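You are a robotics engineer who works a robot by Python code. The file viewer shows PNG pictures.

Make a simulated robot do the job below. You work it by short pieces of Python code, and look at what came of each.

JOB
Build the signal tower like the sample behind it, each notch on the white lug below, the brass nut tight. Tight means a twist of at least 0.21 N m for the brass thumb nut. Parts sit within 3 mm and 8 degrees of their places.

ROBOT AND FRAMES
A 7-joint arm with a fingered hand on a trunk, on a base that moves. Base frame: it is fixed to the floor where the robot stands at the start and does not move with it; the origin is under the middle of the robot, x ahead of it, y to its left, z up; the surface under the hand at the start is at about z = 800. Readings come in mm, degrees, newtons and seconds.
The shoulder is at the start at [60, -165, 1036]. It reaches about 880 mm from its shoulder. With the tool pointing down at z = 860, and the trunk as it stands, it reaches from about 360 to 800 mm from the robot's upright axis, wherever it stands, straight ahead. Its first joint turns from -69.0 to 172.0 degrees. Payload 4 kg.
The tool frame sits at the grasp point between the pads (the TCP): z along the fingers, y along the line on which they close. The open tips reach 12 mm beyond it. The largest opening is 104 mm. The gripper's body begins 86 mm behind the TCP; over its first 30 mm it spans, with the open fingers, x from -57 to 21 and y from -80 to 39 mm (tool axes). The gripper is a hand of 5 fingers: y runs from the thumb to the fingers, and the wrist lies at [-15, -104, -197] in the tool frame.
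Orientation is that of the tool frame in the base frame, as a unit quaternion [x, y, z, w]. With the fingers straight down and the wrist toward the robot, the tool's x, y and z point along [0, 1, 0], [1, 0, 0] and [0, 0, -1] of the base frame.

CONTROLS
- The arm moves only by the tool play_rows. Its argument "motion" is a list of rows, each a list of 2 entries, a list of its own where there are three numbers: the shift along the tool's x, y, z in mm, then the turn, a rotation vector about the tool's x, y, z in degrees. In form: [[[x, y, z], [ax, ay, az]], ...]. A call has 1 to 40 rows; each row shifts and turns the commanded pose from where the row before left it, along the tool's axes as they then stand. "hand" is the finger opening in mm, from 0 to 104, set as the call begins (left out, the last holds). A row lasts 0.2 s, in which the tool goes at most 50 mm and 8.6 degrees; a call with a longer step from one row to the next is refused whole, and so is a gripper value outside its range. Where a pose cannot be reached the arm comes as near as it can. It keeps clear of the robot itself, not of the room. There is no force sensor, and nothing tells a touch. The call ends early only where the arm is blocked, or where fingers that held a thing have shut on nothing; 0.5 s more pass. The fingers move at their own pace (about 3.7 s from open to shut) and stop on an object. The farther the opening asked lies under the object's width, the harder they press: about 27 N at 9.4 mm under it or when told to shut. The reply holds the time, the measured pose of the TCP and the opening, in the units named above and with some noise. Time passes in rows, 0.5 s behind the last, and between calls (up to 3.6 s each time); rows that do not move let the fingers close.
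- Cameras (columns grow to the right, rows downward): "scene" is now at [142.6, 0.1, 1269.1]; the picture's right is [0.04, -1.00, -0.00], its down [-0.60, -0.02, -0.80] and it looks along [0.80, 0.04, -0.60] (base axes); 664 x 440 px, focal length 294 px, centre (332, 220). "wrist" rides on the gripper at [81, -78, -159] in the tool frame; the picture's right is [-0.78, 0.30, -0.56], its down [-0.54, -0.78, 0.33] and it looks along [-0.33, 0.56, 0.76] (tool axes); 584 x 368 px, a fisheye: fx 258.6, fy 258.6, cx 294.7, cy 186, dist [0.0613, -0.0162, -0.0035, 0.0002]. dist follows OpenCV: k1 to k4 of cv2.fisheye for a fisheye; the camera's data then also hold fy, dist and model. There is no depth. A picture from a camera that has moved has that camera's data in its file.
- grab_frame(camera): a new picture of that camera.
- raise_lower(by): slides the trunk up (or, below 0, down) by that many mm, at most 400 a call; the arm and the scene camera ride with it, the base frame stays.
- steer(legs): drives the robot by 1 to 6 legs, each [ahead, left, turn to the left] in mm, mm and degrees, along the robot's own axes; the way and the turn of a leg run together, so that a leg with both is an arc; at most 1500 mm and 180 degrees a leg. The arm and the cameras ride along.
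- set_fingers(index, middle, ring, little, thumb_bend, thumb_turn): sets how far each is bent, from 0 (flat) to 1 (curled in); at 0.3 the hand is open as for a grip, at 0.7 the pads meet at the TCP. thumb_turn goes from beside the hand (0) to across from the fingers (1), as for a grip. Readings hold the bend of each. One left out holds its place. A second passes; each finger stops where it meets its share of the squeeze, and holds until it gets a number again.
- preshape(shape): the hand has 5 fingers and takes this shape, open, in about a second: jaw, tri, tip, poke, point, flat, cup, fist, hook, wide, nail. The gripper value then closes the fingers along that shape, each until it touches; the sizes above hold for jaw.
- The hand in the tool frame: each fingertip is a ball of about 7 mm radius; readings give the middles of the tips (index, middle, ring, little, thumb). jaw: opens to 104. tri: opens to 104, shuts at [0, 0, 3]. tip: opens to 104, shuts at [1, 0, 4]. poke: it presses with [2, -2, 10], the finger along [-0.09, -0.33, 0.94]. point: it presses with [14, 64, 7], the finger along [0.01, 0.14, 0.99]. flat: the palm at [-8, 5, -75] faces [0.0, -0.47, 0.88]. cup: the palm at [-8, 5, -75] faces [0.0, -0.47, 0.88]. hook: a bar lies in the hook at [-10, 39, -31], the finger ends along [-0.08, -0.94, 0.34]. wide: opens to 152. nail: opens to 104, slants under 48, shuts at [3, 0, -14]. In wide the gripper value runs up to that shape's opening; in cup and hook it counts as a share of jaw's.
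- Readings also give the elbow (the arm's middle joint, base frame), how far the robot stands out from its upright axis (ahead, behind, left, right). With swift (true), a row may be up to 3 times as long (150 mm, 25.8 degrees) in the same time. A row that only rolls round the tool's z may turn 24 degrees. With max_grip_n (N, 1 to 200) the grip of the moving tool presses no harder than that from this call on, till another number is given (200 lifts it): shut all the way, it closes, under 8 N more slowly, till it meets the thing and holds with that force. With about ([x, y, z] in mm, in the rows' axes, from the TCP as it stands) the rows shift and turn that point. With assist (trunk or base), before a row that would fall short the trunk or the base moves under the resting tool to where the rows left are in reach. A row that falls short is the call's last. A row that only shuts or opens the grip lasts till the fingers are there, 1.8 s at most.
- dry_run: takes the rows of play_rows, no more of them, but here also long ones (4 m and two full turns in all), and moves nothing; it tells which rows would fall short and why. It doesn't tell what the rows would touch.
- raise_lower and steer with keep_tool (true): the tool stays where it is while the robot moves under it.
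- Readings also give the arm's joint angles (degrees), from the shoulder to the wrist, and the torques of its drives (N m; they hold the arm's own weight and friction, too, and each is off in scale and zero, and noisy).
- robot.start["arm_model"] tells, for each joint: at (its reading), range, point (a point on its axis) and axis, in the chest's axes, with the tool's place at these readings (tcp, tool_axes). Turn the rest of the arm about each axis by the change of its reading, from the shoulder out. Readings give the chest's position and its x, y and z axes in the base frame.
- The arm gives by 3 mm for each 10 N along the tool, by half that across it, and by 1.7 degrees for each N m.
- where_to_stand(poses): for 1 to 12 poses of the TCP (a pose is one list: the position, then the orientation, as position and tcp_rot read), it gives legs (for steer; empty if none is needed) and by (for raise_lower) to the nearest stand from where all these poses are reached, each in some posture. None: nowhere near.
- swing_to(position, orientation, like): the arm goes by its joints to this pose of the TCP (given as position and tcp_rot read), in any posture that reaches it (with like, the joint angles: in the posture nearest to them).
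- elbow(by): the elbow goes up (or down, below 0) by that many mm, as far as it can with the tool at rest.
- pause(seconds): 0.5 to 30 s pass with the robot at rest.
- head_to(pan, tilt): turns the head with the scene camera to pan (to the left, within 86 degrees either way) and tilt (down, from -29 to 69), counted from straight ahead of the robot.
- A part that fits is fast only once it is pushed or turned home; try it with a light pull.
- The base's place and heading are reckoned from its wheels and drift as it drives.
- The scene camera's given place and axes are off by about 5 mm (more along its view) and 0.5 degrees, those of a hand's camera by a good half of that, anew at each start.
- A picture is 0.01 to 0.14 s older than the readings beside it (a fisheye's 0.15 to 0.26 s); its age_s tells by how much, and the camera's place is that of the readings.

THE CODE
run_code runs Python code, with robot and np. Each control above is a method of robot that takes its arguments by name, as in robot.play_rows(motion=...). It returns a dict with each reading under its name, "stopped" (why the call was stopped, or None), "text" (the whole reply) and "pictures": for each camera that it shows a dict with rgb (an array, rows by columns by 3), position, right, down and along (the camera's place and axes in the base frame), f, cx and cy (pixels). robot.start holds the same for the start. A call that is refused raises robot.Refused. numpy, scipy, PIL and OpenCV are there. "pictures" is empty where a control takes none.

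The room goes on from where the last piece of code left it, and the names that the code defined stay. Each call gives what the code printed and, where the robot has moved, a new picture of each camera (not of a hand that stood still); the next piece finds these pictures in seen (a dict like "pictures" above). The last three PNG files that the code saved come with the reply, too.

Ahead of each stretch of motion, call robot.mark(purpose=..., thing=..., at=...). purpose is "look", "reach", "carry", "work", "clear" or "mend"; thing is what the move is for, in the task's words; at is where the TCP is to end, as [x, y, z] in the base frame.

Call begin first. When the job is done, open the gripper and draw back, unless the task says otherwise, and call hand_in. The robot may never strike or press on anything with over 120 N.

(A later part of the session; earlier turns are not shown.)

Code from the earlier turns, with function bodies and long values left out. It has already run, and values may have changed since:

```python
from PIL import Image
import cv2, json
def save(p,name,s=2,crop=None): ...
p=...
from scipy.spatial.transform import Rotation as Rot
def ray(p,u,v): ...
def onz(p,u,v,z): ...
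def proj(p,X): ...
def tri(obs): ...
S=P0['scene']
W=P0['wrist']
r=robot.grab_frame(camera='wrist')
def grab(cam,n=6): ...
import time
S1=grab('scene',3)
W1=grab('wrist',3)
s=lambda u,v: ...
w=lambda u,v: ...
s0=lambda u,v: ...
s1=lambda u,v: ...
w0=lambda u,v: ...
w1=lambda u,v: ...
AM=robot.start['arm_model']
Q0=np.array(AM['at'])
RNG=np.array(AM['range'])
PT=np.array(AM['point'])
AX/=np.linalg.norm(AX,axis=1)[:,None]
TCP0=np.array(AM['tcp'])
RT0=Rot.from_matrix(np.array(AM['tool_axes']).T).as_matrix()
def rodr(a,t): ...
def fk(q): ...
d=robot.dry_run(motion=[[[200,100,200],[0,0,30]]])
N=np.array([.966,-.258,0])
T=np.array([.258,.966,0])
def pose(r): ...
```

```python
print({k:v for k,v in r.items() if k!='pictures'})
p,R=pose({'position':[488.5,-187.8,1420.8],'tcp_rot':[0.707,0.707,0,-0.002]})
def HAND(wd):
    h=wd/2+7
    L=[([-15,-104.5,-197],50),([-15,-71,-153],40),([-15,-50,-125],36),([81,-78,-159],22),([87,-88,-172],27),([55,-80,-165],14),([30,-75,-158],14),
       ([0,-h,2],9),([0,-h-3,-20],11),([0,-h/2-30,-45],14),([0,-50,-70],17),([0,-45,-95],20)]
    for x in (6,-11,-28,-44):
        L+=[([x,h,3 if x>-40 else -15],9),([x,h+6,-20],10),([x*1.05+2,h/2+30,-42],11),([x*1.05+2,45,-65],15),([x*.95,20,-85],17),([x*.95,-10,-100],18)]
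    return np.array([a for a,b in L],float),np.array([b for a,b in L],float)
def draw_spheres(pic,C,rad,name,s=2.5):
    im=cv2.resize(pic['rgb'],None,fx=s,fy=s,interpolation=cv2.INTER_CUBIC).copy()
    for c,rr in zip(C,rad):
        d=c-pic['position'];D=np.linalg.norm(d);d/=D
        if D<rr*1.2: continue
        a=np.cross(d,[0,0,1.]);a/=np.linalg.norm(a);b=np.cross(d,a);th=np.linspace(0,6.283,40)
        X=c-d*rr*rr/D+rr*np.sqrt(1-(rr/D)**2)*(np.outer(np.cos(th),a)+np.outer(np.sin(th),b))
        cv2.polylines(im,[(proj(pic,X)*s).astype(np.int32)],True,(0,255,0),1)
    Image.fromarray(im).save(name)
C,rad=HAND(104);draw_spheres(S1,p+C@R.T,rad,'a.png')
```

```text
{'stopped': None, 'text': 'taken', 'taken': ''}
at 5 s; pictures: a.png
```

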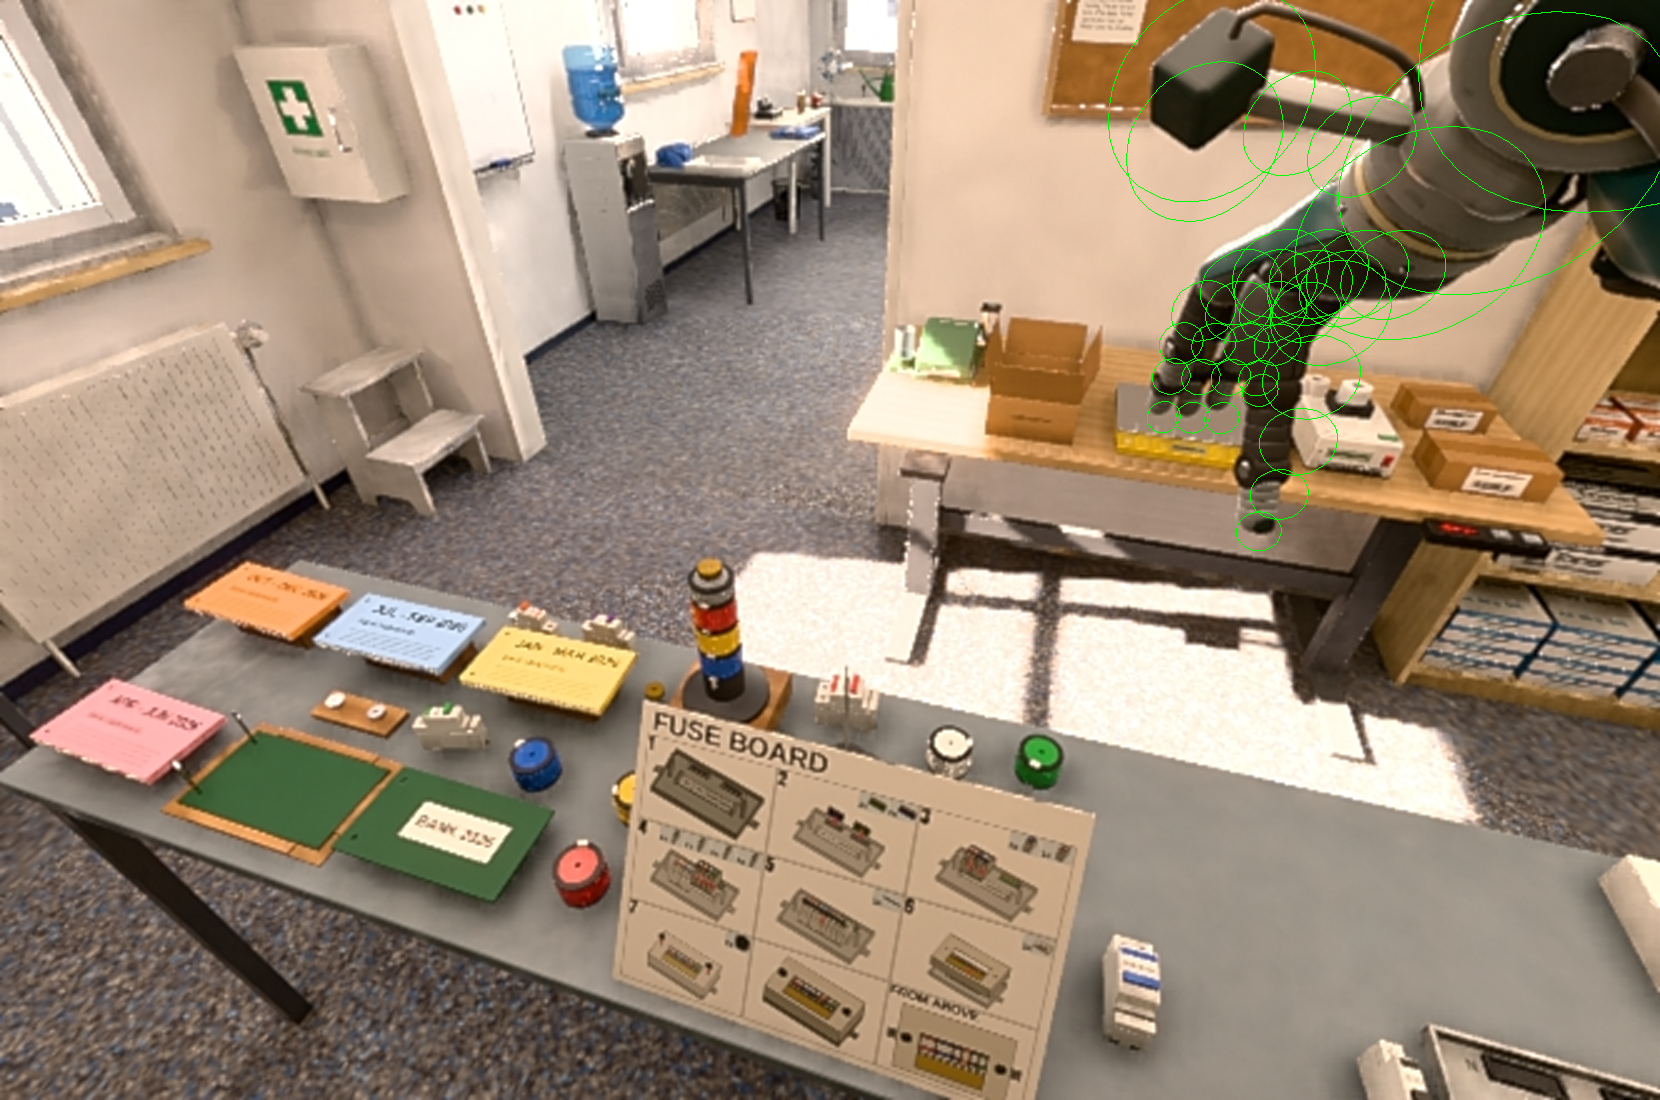

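```python
def HAND(wd):
    h=wd/2+7
    L=[([-15,-104.5,-197],50),([-15,-71,-153],36),([-15,-50,-125],33),([83,-82,-165],22),([55,-80,-165],12),([30,-75,-158],12),
       ([0,-h,2],9),([2,-h-2,-20],10),([5,-h/2-23,-45],13),([8,-42,-70],16),([5,-35,-95],18)]
    for x in (6,-11,-28,-44):
        L+=[([x,h,3 if x>-40 else -15],9),([x,h+6,-20],10),([x*1.05+4,h/2+30,-42],11),([x*1.05+4,45,-68],15),([x*.95+1,20,-88],17),([x*.95,-10,-105],18)]
    return np.array([a for a,b in L],float),np.array([b for a,b in L],float)
def Rz(a): return Rot.from_euler('z',a,degrees=True).as_matrix()
def toolR(f,a,b=0):
    # f: heading of tool x, a: tilt about tool y (x side up)
    R=Rz(f)@np.array([[1,0,0],[0,-1,0],[0,0,-1.]])
    return R@Rot.from_euler('y',a,degrees=True).as_matrix()@Rot.from_euler('x',b,degrees=True).as_matrix()
print(toolR(0,30).round(2).tolist())
def ik(p,R,q,it=60,qref=None):
    q=np.array(q,float)
    for k in range(it):
        pp,RR,pts,axs=fk(q)
        e=np.r_[p-pp,200*Rot.from_matrix(R@RR.T).as_rotvec()]
        if np.linalg.norm(e)<.05: return q,True
        J=np.r_[np.cross(axs,pp-pts).T,200*axs.T]
        dq=J.T@np.linalg.solve(J@J.T+25*np.eye(6),e)
        m=np.abs(dq).max()
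        if m>.4:dq*=.4/m
        q=q+np.degrees(dq)
    return q,False
def nullv(q):
    pp,RR,pts,axs=fk(q);J=np.r_[np.cross(axs,pp-pts).T,200*axs.T];return np.linalg.svd(J)[2][-1]
def margin(q): return np.min(np.minimum(q-RNG[:,0],RNG[:,1]-q))
def sdbox(X,c,R,h):
    d=np.abs((X-c)@R)-h;return np.linalg.norm(np.maximum(d,0),axis=1)+np.minimum(d.max(1),0)
def sdcyl(X,c,r,z0,z1):
    d=np.c_[np.linalg.norm(X[:,:2]-c,axis=1)-r,np.abs(X[:,2]-(z0+z1)/2)-(z1-z0)/2];return np.linalg.norm(np.maximum(d,0),axis=1)+np.minimum(d.max(1),0)
Rc=Rot.from_euler('y',28,degrees=True).as_matrix()
OBS={'card':lambda X:sdbox(X,np.array([470,144,938]),Rc,np.array([4,216,156])),
 'sample':lambda X:sdcyl(X,np.array([746,372]),30,800,1078),
 'block':lambda X:sdbox(X,np.array([748,366,820]),np.eye(3),np.array([70,70,22])),
 'ypad':lambda X:sdbox(X,np.array([722,630,830]),np.eye(3),np.array([55,107,30]))}
def armspheres(q,c,Rb):
    pts=fk(q)[2]@Rb.T+c
    X=[pts[1]+(pts[3]-pts[1])*k for k in np.linspace(0,1,7)]+[pts[3]+(pts[5]-pts[3])*k for k in np.linspace(.12,.88,7)]
    return np.array(X),np.array([60]*7+[55,52,50,50,50,50,50.])
rng=np.random.default_rng(0)
def family(p,R):
    sols=[]
    for tr in range(12):
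        q0=Q0 if tr==0 else rng.uniform(RNG[:,0],RNG[:,1])
        q,ok=ik(p,R,q0,40);q=(q+180)%360-180
        if not ok or margin(q)<-30: continue
        if any(np.abs(q-x).max()<12 for x in sols): continue
        for sg in(1,-1):
            x=q.copy();v=nullv(x)*sg
            for k in range(60):
                sols.append(x.copy());n=nullv(x);v=n*np.sign(n@v);x,ok=ik(p,R,x+10*v,10)
                if not ok or margin(x)<-30: break
    return [x for x in sols if margin(x)>0]
def wang(a): 
    v=toolR(0,a)@np.array([-15,-104.5,-197]);return np.degrees(np.arctan2(v[1],v[0]))
def report(name,P,th,a,stand):
    c=np.array([stand[0],stand[1],stand[3]],float);Rb=Rz(stand[2]);R=toolR(th-wang(a),a);P=np.array(P,float)
    C,rad=HAND(76);X=P+C@R.T;hc={k:int((f(X)-rad).min()) for k,f in OBS.items()}
    F=family(Rb.T@(P-c),Rb.T@R)
    if not F: print(name,th,'none',hc);return
    cl=[];ez=[]
    for q in F:
        X,rr=armspheres(q,c,Rb);cl.append(min((f(X)-rr).min() for f in OBS.values()));ez.append(X[6,2])
    m=[margin(q) for q in F];i=int(np.argmax(m))
    print(name,th,hc,'arm clr %d..%d'%(min(cl),max(cl)),'elb z %d..%d'%(min(ez),max(ez)),'best margin %d clr %d'%(m[i],cl[i]),F[i].round(0))
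t0=time.time()
for stand in [(260,400,0,1340),(260,400,0,1400)]:
    print(stand)
    for thr in (255,270,290,108):
        report('blue pick',(592,573,825),thr-100,27,stand);report('   place',(687,181,875),thr,27,stand)
    for thr in (108,357):
        report('yel pick',(583,429,825),thr-57,27,stand);report('   place',(687,181,917),thr,27,stand);report('   top',(687,181,1070),thr,27,stand)
    for thr in (250,275):
        report('red pick',(478,435,825),thr-152,20,stand);report('   place',(687,181,960),thr,20,stand)
    for th in (0,300,60): report('cap',(655,36,820),th,0,stand)
    report('nut',(760,495,812),188,0,stand)
print(time.time()-t0)
```

```text
[[0.87, 0.0, 0.5], [0.0, -1.0, 0.0], [0.5, 0.0, -0.87]]
(260, 400, 0, 1340)
blue pick 155 {'card': 159, 'sample': 166, 'block': 103, 'ypad': 43} arm clr -18..139 elb z 1015..1152 best margin 9 clr 55 [  8. -12. -74.  76. 142. 105. -33.]
   place 255 {'card': 49, 'sample': 125, 'block': 83, 'ypad': 304} arm clr -54..53 elb z 1006..1316 best margin 51 clr -24 [ 21.  65. -53.  92. 110. -35. -30.]
blue pick 170 {'card': 157, 'sample': 160, 'block': 100, 'ypad': 34} arm clr -48..145 elb z 1005..1178 best margin 17 clr 50 [  7.  -6. -75.  84. 141.  97. -45.]
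   place 270 {'card': 62, 'sample': 118, 'block': 75, 'ypad': 296} arm clr -52..86 elb z 1015..1313 best margin 57 clr -30 [ 17.  55. -37.  85. 104. -57. -41.]
blue pick 190 {'card': 142, 'sample': 148, 'block': 85, 'ypad': 25} arm clr -54..128 elb z 1000..1212 best margin 27 clr 26 [ 12.   4. -81.  93. -32. -87. 125.]
   place 290 {'card': 85, 'sample': 109, 'block': 69, 'ypad': 289} arm clr -53..122 elb z 1031..1306 best margin 56 clr 33 [ 52.  57. -86.  75. -51.  58. 115.]
blue pick 8 {'card': 187, 'sample': 124, 'block': 111, 'ypad': 16} arm clr -14..50 elb z 1115..1178 best margin 3 clr 6 [ 50. -20. -89.  28. -85.  91.  92.]
   place 108 {'card': 49, 'sample': 36, 'block': 72, 'ypad': 224} arm clr -53..45 elb z 1000..1310 best margin 18 clr 39 [  76.   30. -128.  102.   57.  -94. -146.]
yel pick 51 {'card': 98, 'sample': 53, 'block': 39, 'ypad': 50} arm clr -45..47 elb z 1090..1240 best margin 19 clr 32 [  59.   -4. -113.   63.   97.  -95. -105.]
   place 108 {'card': 45, 'sample': 36, 'block': 95, 'ypad': 254} arm clr -53..53 elb z 1001..1340 best margin 17 clr 47 [  81.   32. -128.  108. -120.   98.   34.]
   top 108 {'card': 54, 'sample': 112, 'block': 229, 'ypad': 357} arm clr 10..163 elb z 1034..1480 best margin 14 clr 157 [ 109.   33. -133.  123.   80.  -99. -148.]
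yel pick 300 {'card': 22, 'sample': 33, 'block': 20, 'ypad': 48} arm clr -53..49 elb z 1000..1268 best margin 52 clr -29 [ 43.  36. -88.  92.  96. -41. -32.]
   place 357 {'card': 139, 'sample': 73, 'block': 75, 'ypad': 264} arm clr 16..142 elb z 1153..1321 best margin 27 clr 137 [  79.   34. -120.   65.  -52.   88.   76.]
   top 357 {'card': 95, 'sample': 79, 'block': 213, 'ypad': 332} arm clr 119..214 elb z 1256..1437 best margin 20 clr 212 [ 100.   41. -126.   81.  -43.   95.   84.]
red pick 98 {'card': 22, 'sample': 190, 'block': 171, 'ypad': 164} arm clr -50..136 elb z 1049..1207 best margin 13 clr -12 [  56.   -9. -126.   91. -105.  101.   64.]
   place 250 {'card': 65, 'sample': 124, 'block': 136, 'ypad': 318} arm clr -39..87 elb z 1009..1452 best margin 36 clr 58 [  67.   77. -101.  108.  107.  -25.  -16.]
red pick 123 {'card': 15, 'sample': 226, 'block': 188, 'ypad': 180} arm clr -37..152 elb z 1013..1196 best margin 9 clr 142 [-29. -13. -46.  98. 113. 101. -39.]
   place 275 {'card': 82, 'sample': 110, 'block': 129, 'ypad': 307} arm clr -38..126 elb z 1026..1438 best margin 47 clr 66 [ 44.  69. -67.  96. 114. -53. -44.]
cap 0 {'card': 127, 'sample': 256, 'block': 209, 'ypad': 427} arm clr -53..120 elb z 1073..1278 best margin 33 clr 57 [  66.   49. -113.   63.  -71.   81.   17.]
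cap 300 {'card': 74, 'sample': 239, 'block': 185, 'ypad': 411} arm clr -53..87 elb z 1051..1283 best margin 47 clr 14 [ 54.  60. -97.  62. -50.  67.  50.]
cap 60 {'card': 113, 'sample': 167, 'block': 192, 'ypad': 375} arm clr -55..95 elb z 1010..1285 best margin 30 clr 36 [  65.   51. -112.   84. -111.   84.   -7.]
nut 188 {'card': 124, 'sample': 33, 'block': 4, 'ypad': 9} arm clr -58..30 elb z 1013..1273 best margin 34 clr -31 [ 45.  11. -89.  80.   9. -69.  86.]
(260, 400, 0, 1400)
blue pick 155 {'card': 159, 'sample': 166, 'block': 103, 'ypad': 43} arm clr 13..135 elb z 1078..1176 best margin 10 clr 56 [  15.  -13.  -84.   62.  -24. -100.  161.]
   place 255 {'card': 49, 'sample': 125, 'block': 83, 'ypad': 304} arm clr -53..51 elb z 1066..1335 best margin 62 clr -29 [  9.  52. -36.  82. 101. -42. -36.]
blue pick 170 {'card': 157, 'sample': 160, 'block': 100, 'ypad': 34} arm clr -2..153 elb z 1067..1201 best margin 17 clr 43 [ 16.  -6. -88.  72. -26. -94. 151.]
   place 270 {'card': 62, 'sample': 118, 'block': 75, 'ypad': 296} arm clr -53..84 elb z 1075..1332 best margin 57 clr -17 [ 16.  47. -36.  74. 102. -58. -49.]
blue pick 190 {'card': 142, 'sample': 148, 'block': 85, 'ypad': 25} arm clr -14..131 elb z 1060..1215 best margin 26 clr 33 [ 15.   3. -87.  81. -29. -81. 136.]
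   place 290 {'card': 85, 'sample': 109, 'block': 69, 'ypad': 289} arm clr -46..118 elb z 1092..1320 best margin 57 clr 49 [ 49.  50. -89.  63. -46.  57. 106.]
blue pick 8 none {'card': 187, 'sample': 124, 'block': 111, 'ypad': 16}
   place 108 {'card': 49, 'sample': 36, 'block': 72, 'ypad': 224} arm clr -52..43 elb z 1060..1313 best margin 21 clr 37 [  66.   28. -125.   92.   51.  -92. -148.]
yel pick 51 {'card': 98, 'sample': 53, 'block': 39, 'ypad': 50} arm clr -39..58 elb z 1115..1233 best margin 15 clr 16 [  47.   -8. -104.   47.   82.  -98. -114.]
   place 108 {'card': 45, 'sample': 36, 'block': 95, 'ypad': 254} arm clr -46..53 elb z 1060..1342 best margin 19 clr 46 [  71.   31. -124.   99. -127.   96.   32.]
   top 108 {'card': 54, 'sample': 112, 'block': 229, 'ypad': 357} arm clr 148..165 elb z 1351..1482 best margin 13 clr 157 [  96.   35. -128.  119. -110.  101.   33.]
yel pick 300 {'card': 22, 'sample': 33, 'block': 20, 'ypad': 48} arm clr -52..48 elb z 1061..1278 best margin 54 clr -10 [ 41.  31. -92.  80. 105. -37. -45.]
   place 357 {'card': 139, 'sample': 73, 'block': 75, 'ypad': 264} arm clr 38..140 elb z 1176..1328 best margin 27 clr 140 [  71.   29. -119.   53.  128.  -86. -110.]
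   top 357 {'card': 95, 'sample': 79, 'block': 213, 'ypad': 332} arm clr 138..215 elb z 1275..1452 best margin 23 clr 213 [  91.   40. -122.   76.  -48.   92.   82.]
red pick 98 {'card': 22, 'sample': 190, 'block': 171, 'ypad': 164} arm clr -13..133 elb z 1078..1233 best margin 14 clr 0 [  47.   -9. -126.   80. -113.   99.   57.]
   place 250 {'card': 65, 'sample': 124, 'block': 136, 'ypad': 318} arm clr -17..87 elb z 1065..1404 best margin 43 clr 63 [  61.   71. -102.  100.  115.  -19.  -27.]
red pick 123 {'card': 15, 'sample': 226, 'block': 188, 'ypad': 180} arm clr -7..151 elb z 1061..1211 best margin 14 clr 135 [ -21.   -9.  -49.   86.  -57. -101.  152.]
   place 275 {'card': 82, 'sample': 110, 'block': 129, 'ypad': 307} arm clr -22..126 elb z 1078..1398 best margin 54 clr 66 [ 29.  61. -53.  89. 107. -55. -48.]
cap 0 {'card': 127, 'sample': 256, 'block': 209, 'ypad': 427} arm clr -38..111 elb z 1111..1282 best margin 35 clr 66 [  57.   41. -109.   48.  -71.   79.   11.]
cap 300 {'card': 74, 'sample': 239, 'block': 185, 'ypad': 411} arm clr -46..78 elb z 1112..1282 best margin 45 clr 23 [ 46.  51. -91.  47. -50.  68.  43.]
cap 60 {'card': 113, 'sample': 167, 'block': 192, 'ypad': 375} arm clr -53..91 elb z 1071..1301 best margin 34 clr 40 [  55.   45. -106.   72. -115.   80.  -10.]
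nut 188 {'card': 124, 'sample': 33, 'block': 4, 'ypad': 9} arm clr -51..33 elb z 1075..1269 best margin 30 clr -8 [ 41.   7. -90.  68.   5. -60.  88.]
7.759854555130005
at 5 s; pictures: none, as the robot has not moved
```

```python
for stand in [(270,500,0,1386),(270,560,0,1386),(270,560,15,1386),(270,560,0,1320)]:
    print(stand)
    for thr in (280,):
        report('blue pick',(592,573,825),thr-100,27,stand);report('   place',(687,181,875),thr,27,stand);report('   top',(687,181,1070),thr,27,stand)
    for thr in (108,):
        report('yel pick',(583,429,825),thr-57,27,stand);report('   place',(687,181,917),thr,27,stand);report('   top',(687,181,1070),thr,27,stand)
    for thr in (245,):
        report('red pick',(478,435,825),thr-152,15,stand);report('   place',(687,181,960),thr,15,stand)
    for th in (0,300,60): report('cap',(655,36,820),th,0,stand)
    report('nut',(760,495,812),188,0,stand)
    for th in (90,135,180,225,270,315): report('nut on',(687,181,1025),th,0,stand)
```

```text
1..1487 best margin 41 clr 166 [  78.   77. -102.   75.  -39.   73.  114.]
yel pick 51 {'card': 98, 'sample': 53, 'block': 39, 'ypad': 50} arm clr -43..55 elb z 1113..1264 best margin 27 clr 42 [  59.   17. -119.   76.  -90.   87.   69.]
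   place 108 {'card': 45, 'sample': 36, 'block': 95, 'ypad': 254} arm clr -43..45 elb z 1046..1346 best margin 25 clr -38 [ -4.   5.   9. 103. -37. -89. 115.]
   top 108 {'card': 54, 'sample': 112, 'block': 229, 'ypad': 357} arm clr 20..166 elb z 1051..1525 best margin 16 clr 148 [  98.   66. -130.  122. -130.   99.    9.]
red pick 93 {'card': 21, 'sample': 175, 'block': 172, 'ypad': 164} arm clr -10..154 elb z 1063..1221 best margin 18 clr 5 [  52.   18. -129.  105. -124.   95.   55.]
   place 245 {'card': 62, 'sample': 122, 'block': 135, 'ypad': 318} arm clr -19..86 elb z 1074..1414 best margin 57 clr 45 [ -7.  66.  -9.  86. 105. -54. -46.]
cap 0 none {'card': 127, 'sample': 256, 'block': 209, 'ypad': 427}
cap 300 none {'card': 74, 'sample': 239, 'block': 185, 'ypad': 411}
cap 60 {'card': 113, 'sample': 167, 'block': 192, 'ypad': 375} arm clr -55..88 elb z 1082..1294 best margin 42 clr 33 [  53.   55. -105.   59. -113.   70.  -31.]
nut 188 {'card': 124, 'sample': 33, 'block': 4, 'ypad': 9} arm clr -46..80 elb z 1046..1282 best margin 55 clr -7 [ 42.  32. -91.  87.   5. -55.  88.]
nut on 90 {'card': 79, 'sample': 108, 'block': 185, 'ypad': 330} arm clr -3..150 elb z 1060..1515 best margin 22 clr 144 [  91.   66. -121.  110. -121.   93.  -30.]
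nut on 135 {'card': 91, 'sample': 103, 'block': 189, 'ypad': 337} arm clr 19..141 elb z 1049..1478 best margin 22 clr 120 [  91.   80. -124.  121.   33.  -73.  114.]
nut on 180 {'card': 82, 'sample': 143, 'block': 204, 'ypad': 364} arm clr 9..135 elb z 1051..1537 best margin 25 clr 113 [  86.   92. -118.  119.   36.  -38.   64.]
nut on 225 {'card': 87, 'sample': 112, 'block': 189, 'ypad': 340} arm clr 14..143 elb z 1070..1527 best margin 40 clr 118 [  71.   91. -101.  104.  111.  -29.  -44.]
nut on 270 {'card': 102, 'sample': 104, 'block': 183, 'ypad': 328} arm clr 44..172 elb z 1132..1498 best margin 53 clr 143 [ 68.  81. -93.  86. -50.  62.  85.]
nut on 315 {'card': 89, 'sample': 95, 'block': 181, 'ypad': 321} arm clr 93..217 elb z 1221..1453 best margin 31 clr 180 [  86.   67. -115.   75.  -52.   84.   50.]
(270, 560, 15, 1386)
blue pick 180 {'card': 153, 'sample': 157, 'block': 94, 'ypad': 29} arm clr -29..167 elb z 1074..1126 best margin 37 clr 91 [-18.  21. -47. 106. -45. -74. 130.]
   place 280 {'card': 73, 'sample': 113, 'block': 72, 'ypad': 292} arm clr -32..97 elb z 1111..1304 best margin 46 clr 52 [ 22.  70. -69.  49. -24.  68.  87.]
   top 280 {'card': 105, 'sample': 114, 'block': 222, 'ypad': 358} arm clr 70..199 elb z 1176..1495 best margin 47 clr 181 [ 11.  99. -53.  79. -20.  67.  99.]
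yel pick 51 {'card': 98, 'sample': 53, 'block': 39, 'ypad': 50} arm clr -42..48 elb z 1107..1271 best margin 30 clr 28 [  54.   34. -111.   85.  -93.   85.   74.]
   place 108 {'card': 45, 'sample': 36, 'block': 95, 'ypad': 254} arm clr -44..46 elb z 1047..1348 best margin 26 clr -37 [-12.   5.  26. 109. -33. -88. 115.]
   top 108 {'card': 54, 'sample': 112, 'block': 229, 'ypad': 357} arm clr 16..169 elb z 1047..1557 best margin 16 clr 167 [ -41.  128.  -13.  128. -121.   70.   30.]
red pick 93 {'card': 21, 'sample': 175, 'block': 172, 'ypad': 164} arm clr -21..80 elb z 1107..1218 best margin 20 clr 10 [  46.   31. -122.  110.   53.  -94. -119.]
   place 245 {'card': 62, 'sample': 122, 'block': 135, 'ypad': 318} arm clr -20..88 elb z 1071..1449 best margin 50 clr 72 [ 37.  97. -92.  88.  -3.  31.  87.]
cap 0 {'card': 127, 'sample': 256, 'block': 209, 'ypad': 427} arm clr 48..57 elb z 1190..1201 best margin 7 clr 55 [ 38.  50. -99.  10. -60.  85. -25.]
cap 300 none {'card': 74, 'sample': 239, 'block': 185, 'ypad': 411}
cap 60 {'card': 113, 'sample': 167, 'block': 192, 'ypad': 375} arm clr -56..85 elb z 1072..1310 best margin 50 clr 50 [  34.   70.  -90.   64. -110.   65.  -28.]
nut 188 {'card': 124, 'sample': 33, 'block': 4, 'ypad': 9} arm clr -49..89 elb z 1046..1288 best margin 49 clr 32 [ 43.  47. -97.  94.   3. -56. 105.]
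nut on 90 {'card': 79, 'sample': 108, 'block': 185, 'ypad': 330} arm clr -9..145 elb z 1053..1510 best margin 21 clr 144 [  89.   89. -121.  116.   55.  -93.  149.]
nut on 135 {'card': 91, 'sample': 103, 'block': 189, 'ypad': 337} arm clr 12..147 elb z 1047..1542 best margin 18 clr 135 [ 94.  -3. 128. 126. -24. -46. -88.]
nut on 180 {'card': 82, 'sample': 143, 'block': 204, 'ypad': 364} arm clr -4..137 elb z 1049..1542 best margin 22 clr 122 [  90.   10.  123.  121.  -37.  -80. -124.]
nut on 225 {'card': 87, 'sample': 112, 'block': 189, 'ypad': 340} arm clr 13..144 elb z 1066..1530 best margin 37 clr 128 [ 46. 109. -92. 106. -30.  18. 103.]
nut on 270 {'card': 102, 'sample': 104, 'block': 183, 'ypad': 328} arm clr 42..175 elb z 1130..1505 best margin 47 clr 152 [ 51. 100. -88.  90. -36.  55.  73.]
nut on 315 {'card': 89, 'sample': 95, 'block': 181, 'ypad': 321} arm clr 91..220 elb z 1218..1488 best margin 31 clr 183 [  85.   88. -115.   81.  -53.   83.   49.]
(270, 560, 0, 1320)
blue pick 180 {'card': 153, 'sample': 157, 'block': 94, 'ypad': 29} arm clr -53..173 elb z 998..1104 best margin 28 clr 78 [ -6.  22. -62. 115. -39. -83. 119.]
   place 280 {'card': 73, 'sample': 113, 'block': 72, 'ypad': 292} arm clr -52..95 elb z 1053..1283 best margin 46 clr 25 [ 57.  65. -94.  58. -34.  68. 100.]
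   top 280 {'card': 105, 'sample': 114, 'block': 222, 'ypad': 358} arm clr 39..193 elb z 1131..1470 best margin 36 clr 150 [  95.   80. -111.   79.  -40.   78.  121.]
yel pick 51 {'card': 98, 'sample': 53, 'block': 39, 'ypad': 50} arm clr -47..45 elb z 1089..1258 best margin 25 clr 27 [  69.   20. -121.   89.   96.  -88. -105.]
   place 108 {'card': 45, 'sample': 36, 'block': 95, 'ypad': 254} arm clr -53..42 elb z 980..1340 best margin 21 clr 36 [  82.   61. -126.  113. -136.   92.   14.]
   top 108 {'card': 54, 'sample': 112, 'block': 229, 'ypad': 357} arm clr -22..147 elb z 998..1397 best margin 11 clr 143 [ 113.   69. -133.  126. -123.  104.    4.]
red pick 93 {'card': 21, 'sample': 175, 'block': 172, 'ypad': 164} arm clr -44..154 elb z 1015..1207 best margin 16 clr 0 [  61.   18. -130.  118. -116.   98.   62.]
   place 245 {'card': 62, 'sample': 122, 'block': 135, 'ypad': 318} arm clr -35..85 elb z 1019..1439 best margin 50 clr 32 [-13.  68.   5.  93. 102. -60. -38.]
cap 0 {'card': 127, 'sample': 256, 'block': 209, 'ypad': 427} arm clr -47..81 elb z 1092..1230 best margin 29 clr 59 [  64.   19.  117.   36. -118.  -85.  136.]
cap 300 none {'card': 74, 'sample': 239, 'block': 185, 'ypad': 411}
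cap 60 {'card': 113, 'sample': 167, 'block': 192, 'ypad': 375} arm clr -58..96 elb z 1012..1284 best margin 36 clr 17 [  60.   63. -104.   72. -115.   78.  -30.]
nut 188 {'card': 124, 'sample': 33, 'block': 4, 'ypad': 9} arm clr -53..84 elb z 980..1277 best margin 45 clr -8 [ 51.  37. -96.  99.  12. -61.  89.]
nut on 90 {'card': 79, 'sample': 108, 'block': 185, 'ypad': 330} arm clr -35..149 elb z 1013..1491 best margin 16 clr 142 [ 104.   68. -125.  115. -115.   99.  -33.]
nut on 135 {'card': 91, 'sample': 103, 'block': 189, 'ypad': 337} arm clr -21..141 elb z 993..1526 best margin 17 clr 112 [ 103.   85. -123.  126. -139.   80.  -74.]
nut on 180 {'card': 82, 'sample': 143, 'block': 204, 'ypad': 364} arm clr -36..135 elb z 997..1533 best margin 20 clr 104 [ 103.   99. -121.  123. -129.   48. -131.]
nut on 225 {'card': 87, 'sample': 112, 'block': 189, 'ypad': 340} arm clr 5..141 elb z 1024..1515 best margin 35 clr 110 [  88.   96. -106.  108.  107.  -41.  -37.]
nut on 270 {'card': 102, 'sample': 104, 'block': 183, 'ypad': 328} arm clr 26..170 elb z 1100..1484 best margin 46 clr 130 [ 79.  84. -95.  91. -52.  69.  92.]
nut on 315 {'card': 89, 'sample': 95, 'block': 181, 'ypad': 321} arm clr 72..214 elb z 1193..1435 best margin 25 clr 161 [  98.   70. -119.   80.  129.  -90. -125.]
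at 5 s; pictures: none, as the robot has not moved
```

```python
tgt=260*N+530*T
al=Rz(7.5)@tgt/0.997
robot.mark(purpose="reach",thing="blue module",at=(tgt+Rz(-15)@np.array([488,-188,1420])).tolist())
r=robot.steer(legs=[[float(al[0]),float(al[1]),-15]]); print(r['text'])
robot.mark(purpose="look",thing="signal tower parts",at=r['position'])
r=robot.head_to(pan=-25,tilt=62); print(r['text']); LAST=r
S2=grab('scene',4);W2=grab('wrist',4)
save(S2,'a.png',2.5); save(W2,'b.png',3)
```

```text
time: 8.3
position: [823.8, 147.0, 1422.2]
tcp_rot: [0.789, 0.615, 0.001, -0.001]
width: 103.6
shape: jaw
bend: [0.3, 0.3, 0.3, 0.3, 0.3, 0.97]
fingertips: [[6.0, 58.2, 3.2], [-10.4, 59.3, 4.3], [-28.3, 58.6, -0.6], [-43.3, 56.9, -19.0], [-0.4, -59.6, 1.7]]
joint angles: [90.4, 49.6, -43.8, 112.8, -106.1, 113.2, -129.6]
joint torques: [15.1, 0.87, 5.48, -1.72, -0.64, -0.55, 0.15]
elbow: [575.5, -25.4, 1400.7]
trunk travel left (down, up): [-880.0, 30.0]
robot x, y, heading: [397.8, 446.4, -14.4]
stands out: [565.0, 240.0, 240.0, 499.0]
chest position: [398.1, 445.2, 1386.0]
chest axes: [[0.9692, -0.2464, -0.0026], [0.2464, 0.9692, 0.0025], [0.002, -0.003, 1.0]]
head pan, tilt: [2.4, 37.0]
time: 9.7
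position: [821.6, 146.9, 1423.4]
tcp_rot: [0.789, 0.614, 0.0, -0.001]
width: 103.6
shape: jaw
bend: [0.3, 0.3, 0.3, 0.3, 0.3, 0.97]
fingertips: [[6.0, 58.2, 3.2], [-10.4, 59.3, 4.3], [-28.3, 58.6, -0.6], [-43.3, 56.9, -19.0], [-0.4, -59.6, 1.7]]
joint angles: [90.4, 49.6, -43.8, 112.9, -106.0, 113.2, -129.6]
joint torques: [15.27, 0.23, 4.88, -1.89, -0.67, -0.56, 0.17]
elbow: [575.5, -25.4, 1400.7]
trunk travel left (down, up): [-880.0, 30.0]
robot x, y, heading: [398.0, 446.6, -14.4]
stands out: [564.0, 240.0, 240.0, 500.0]
chest position: [397.7, 444.9, 1386.0]
chest axes: [[0.9691, -0.2466, -0.0024], [0.2466, 0.9691, 0.0029], [0.0016, -0.0034, 1.0]]
head pan, tilt: [-25.0, 62.1]
at 10 s; pictures: scene, wrist, a.png, b.png
```

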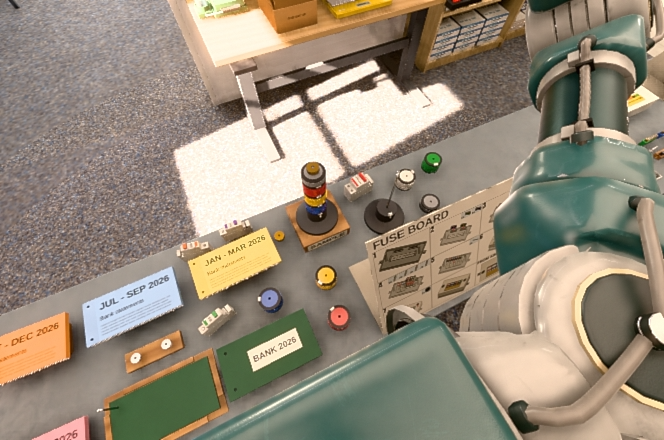

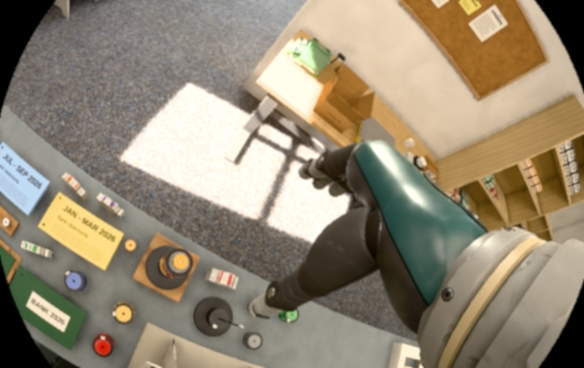

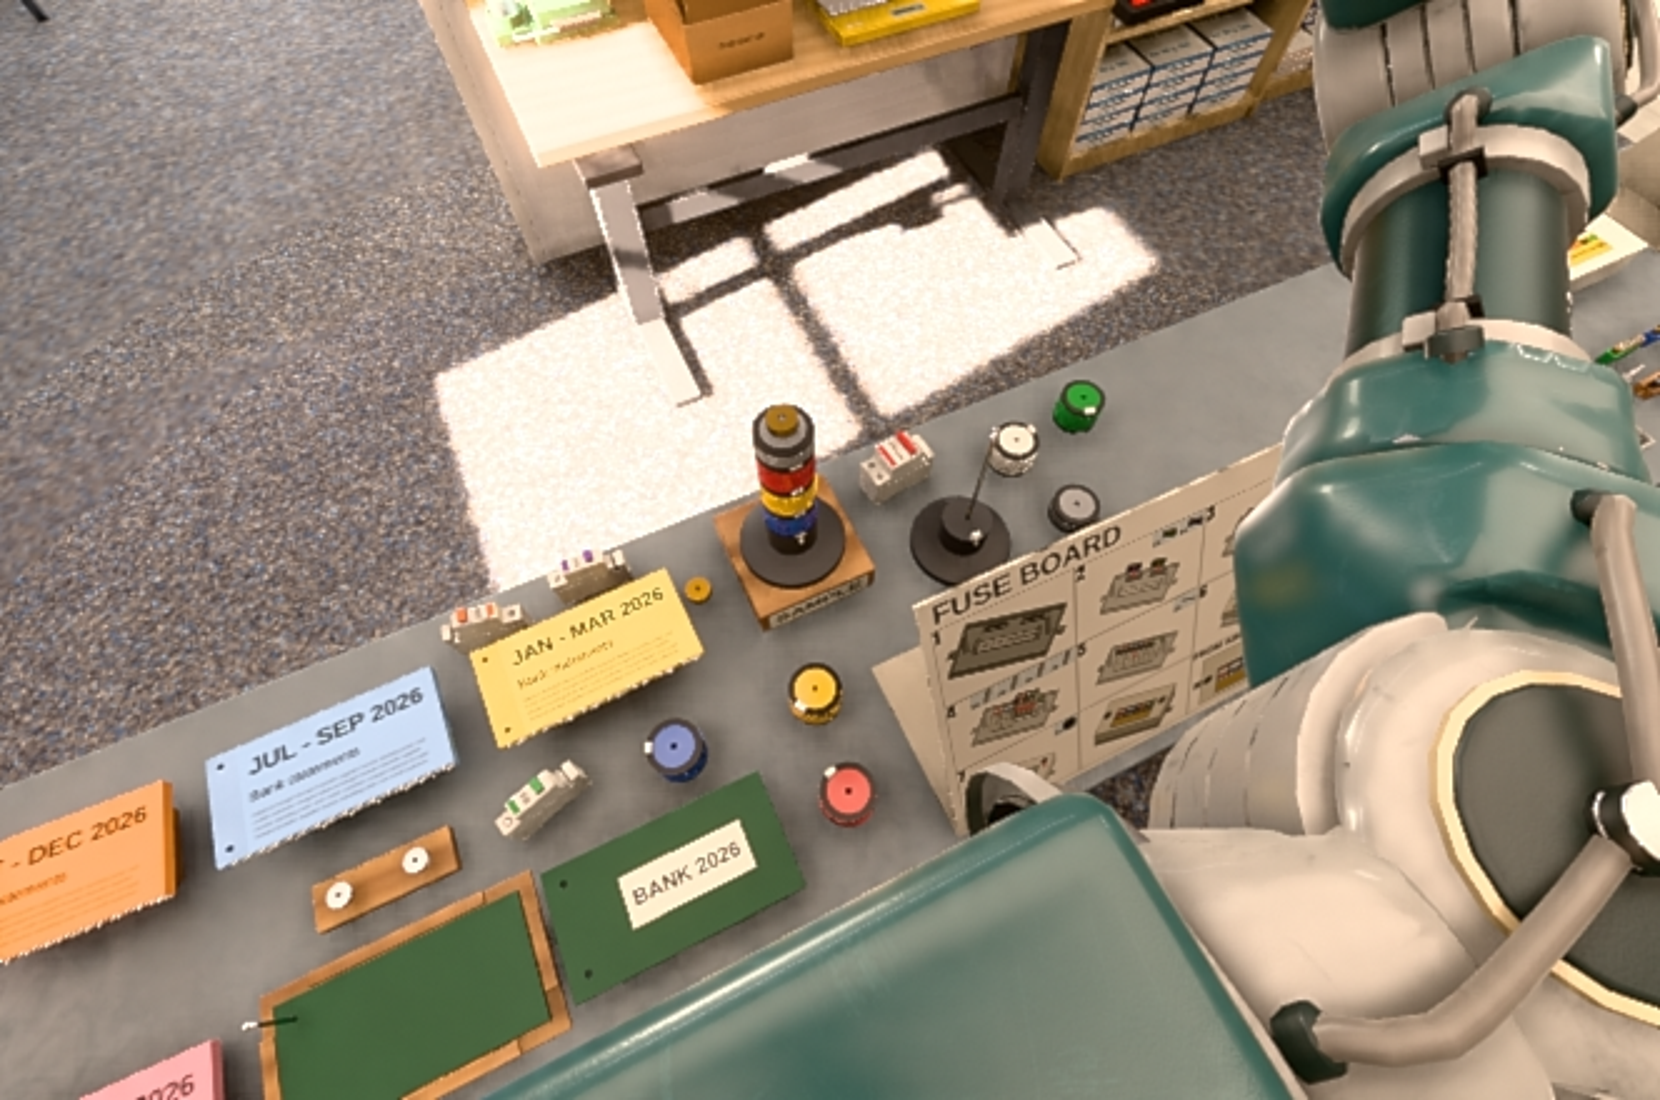

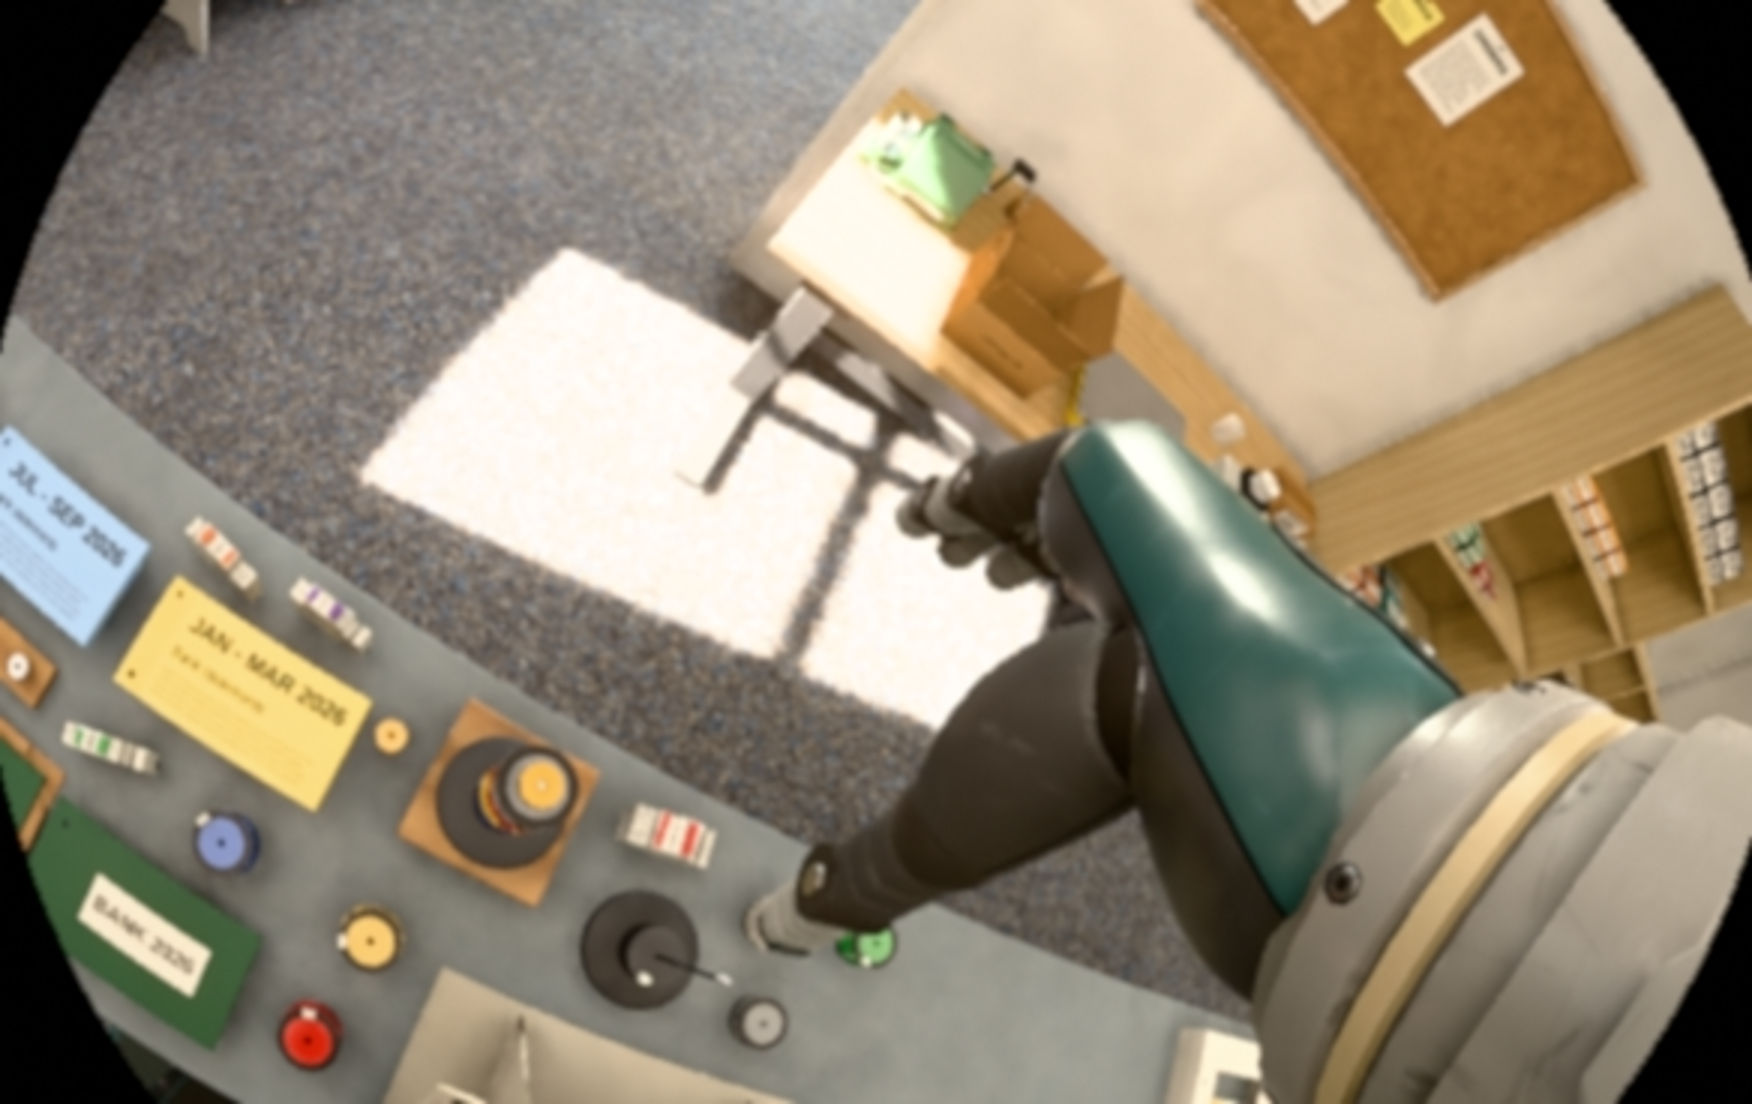

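```python
save(S2,'a.png',7,(235,145,455,340)); save(W2,'b.png',7,(55,222,305,362))
```

```text
at 10 s; pictures: a.png, b.png
```

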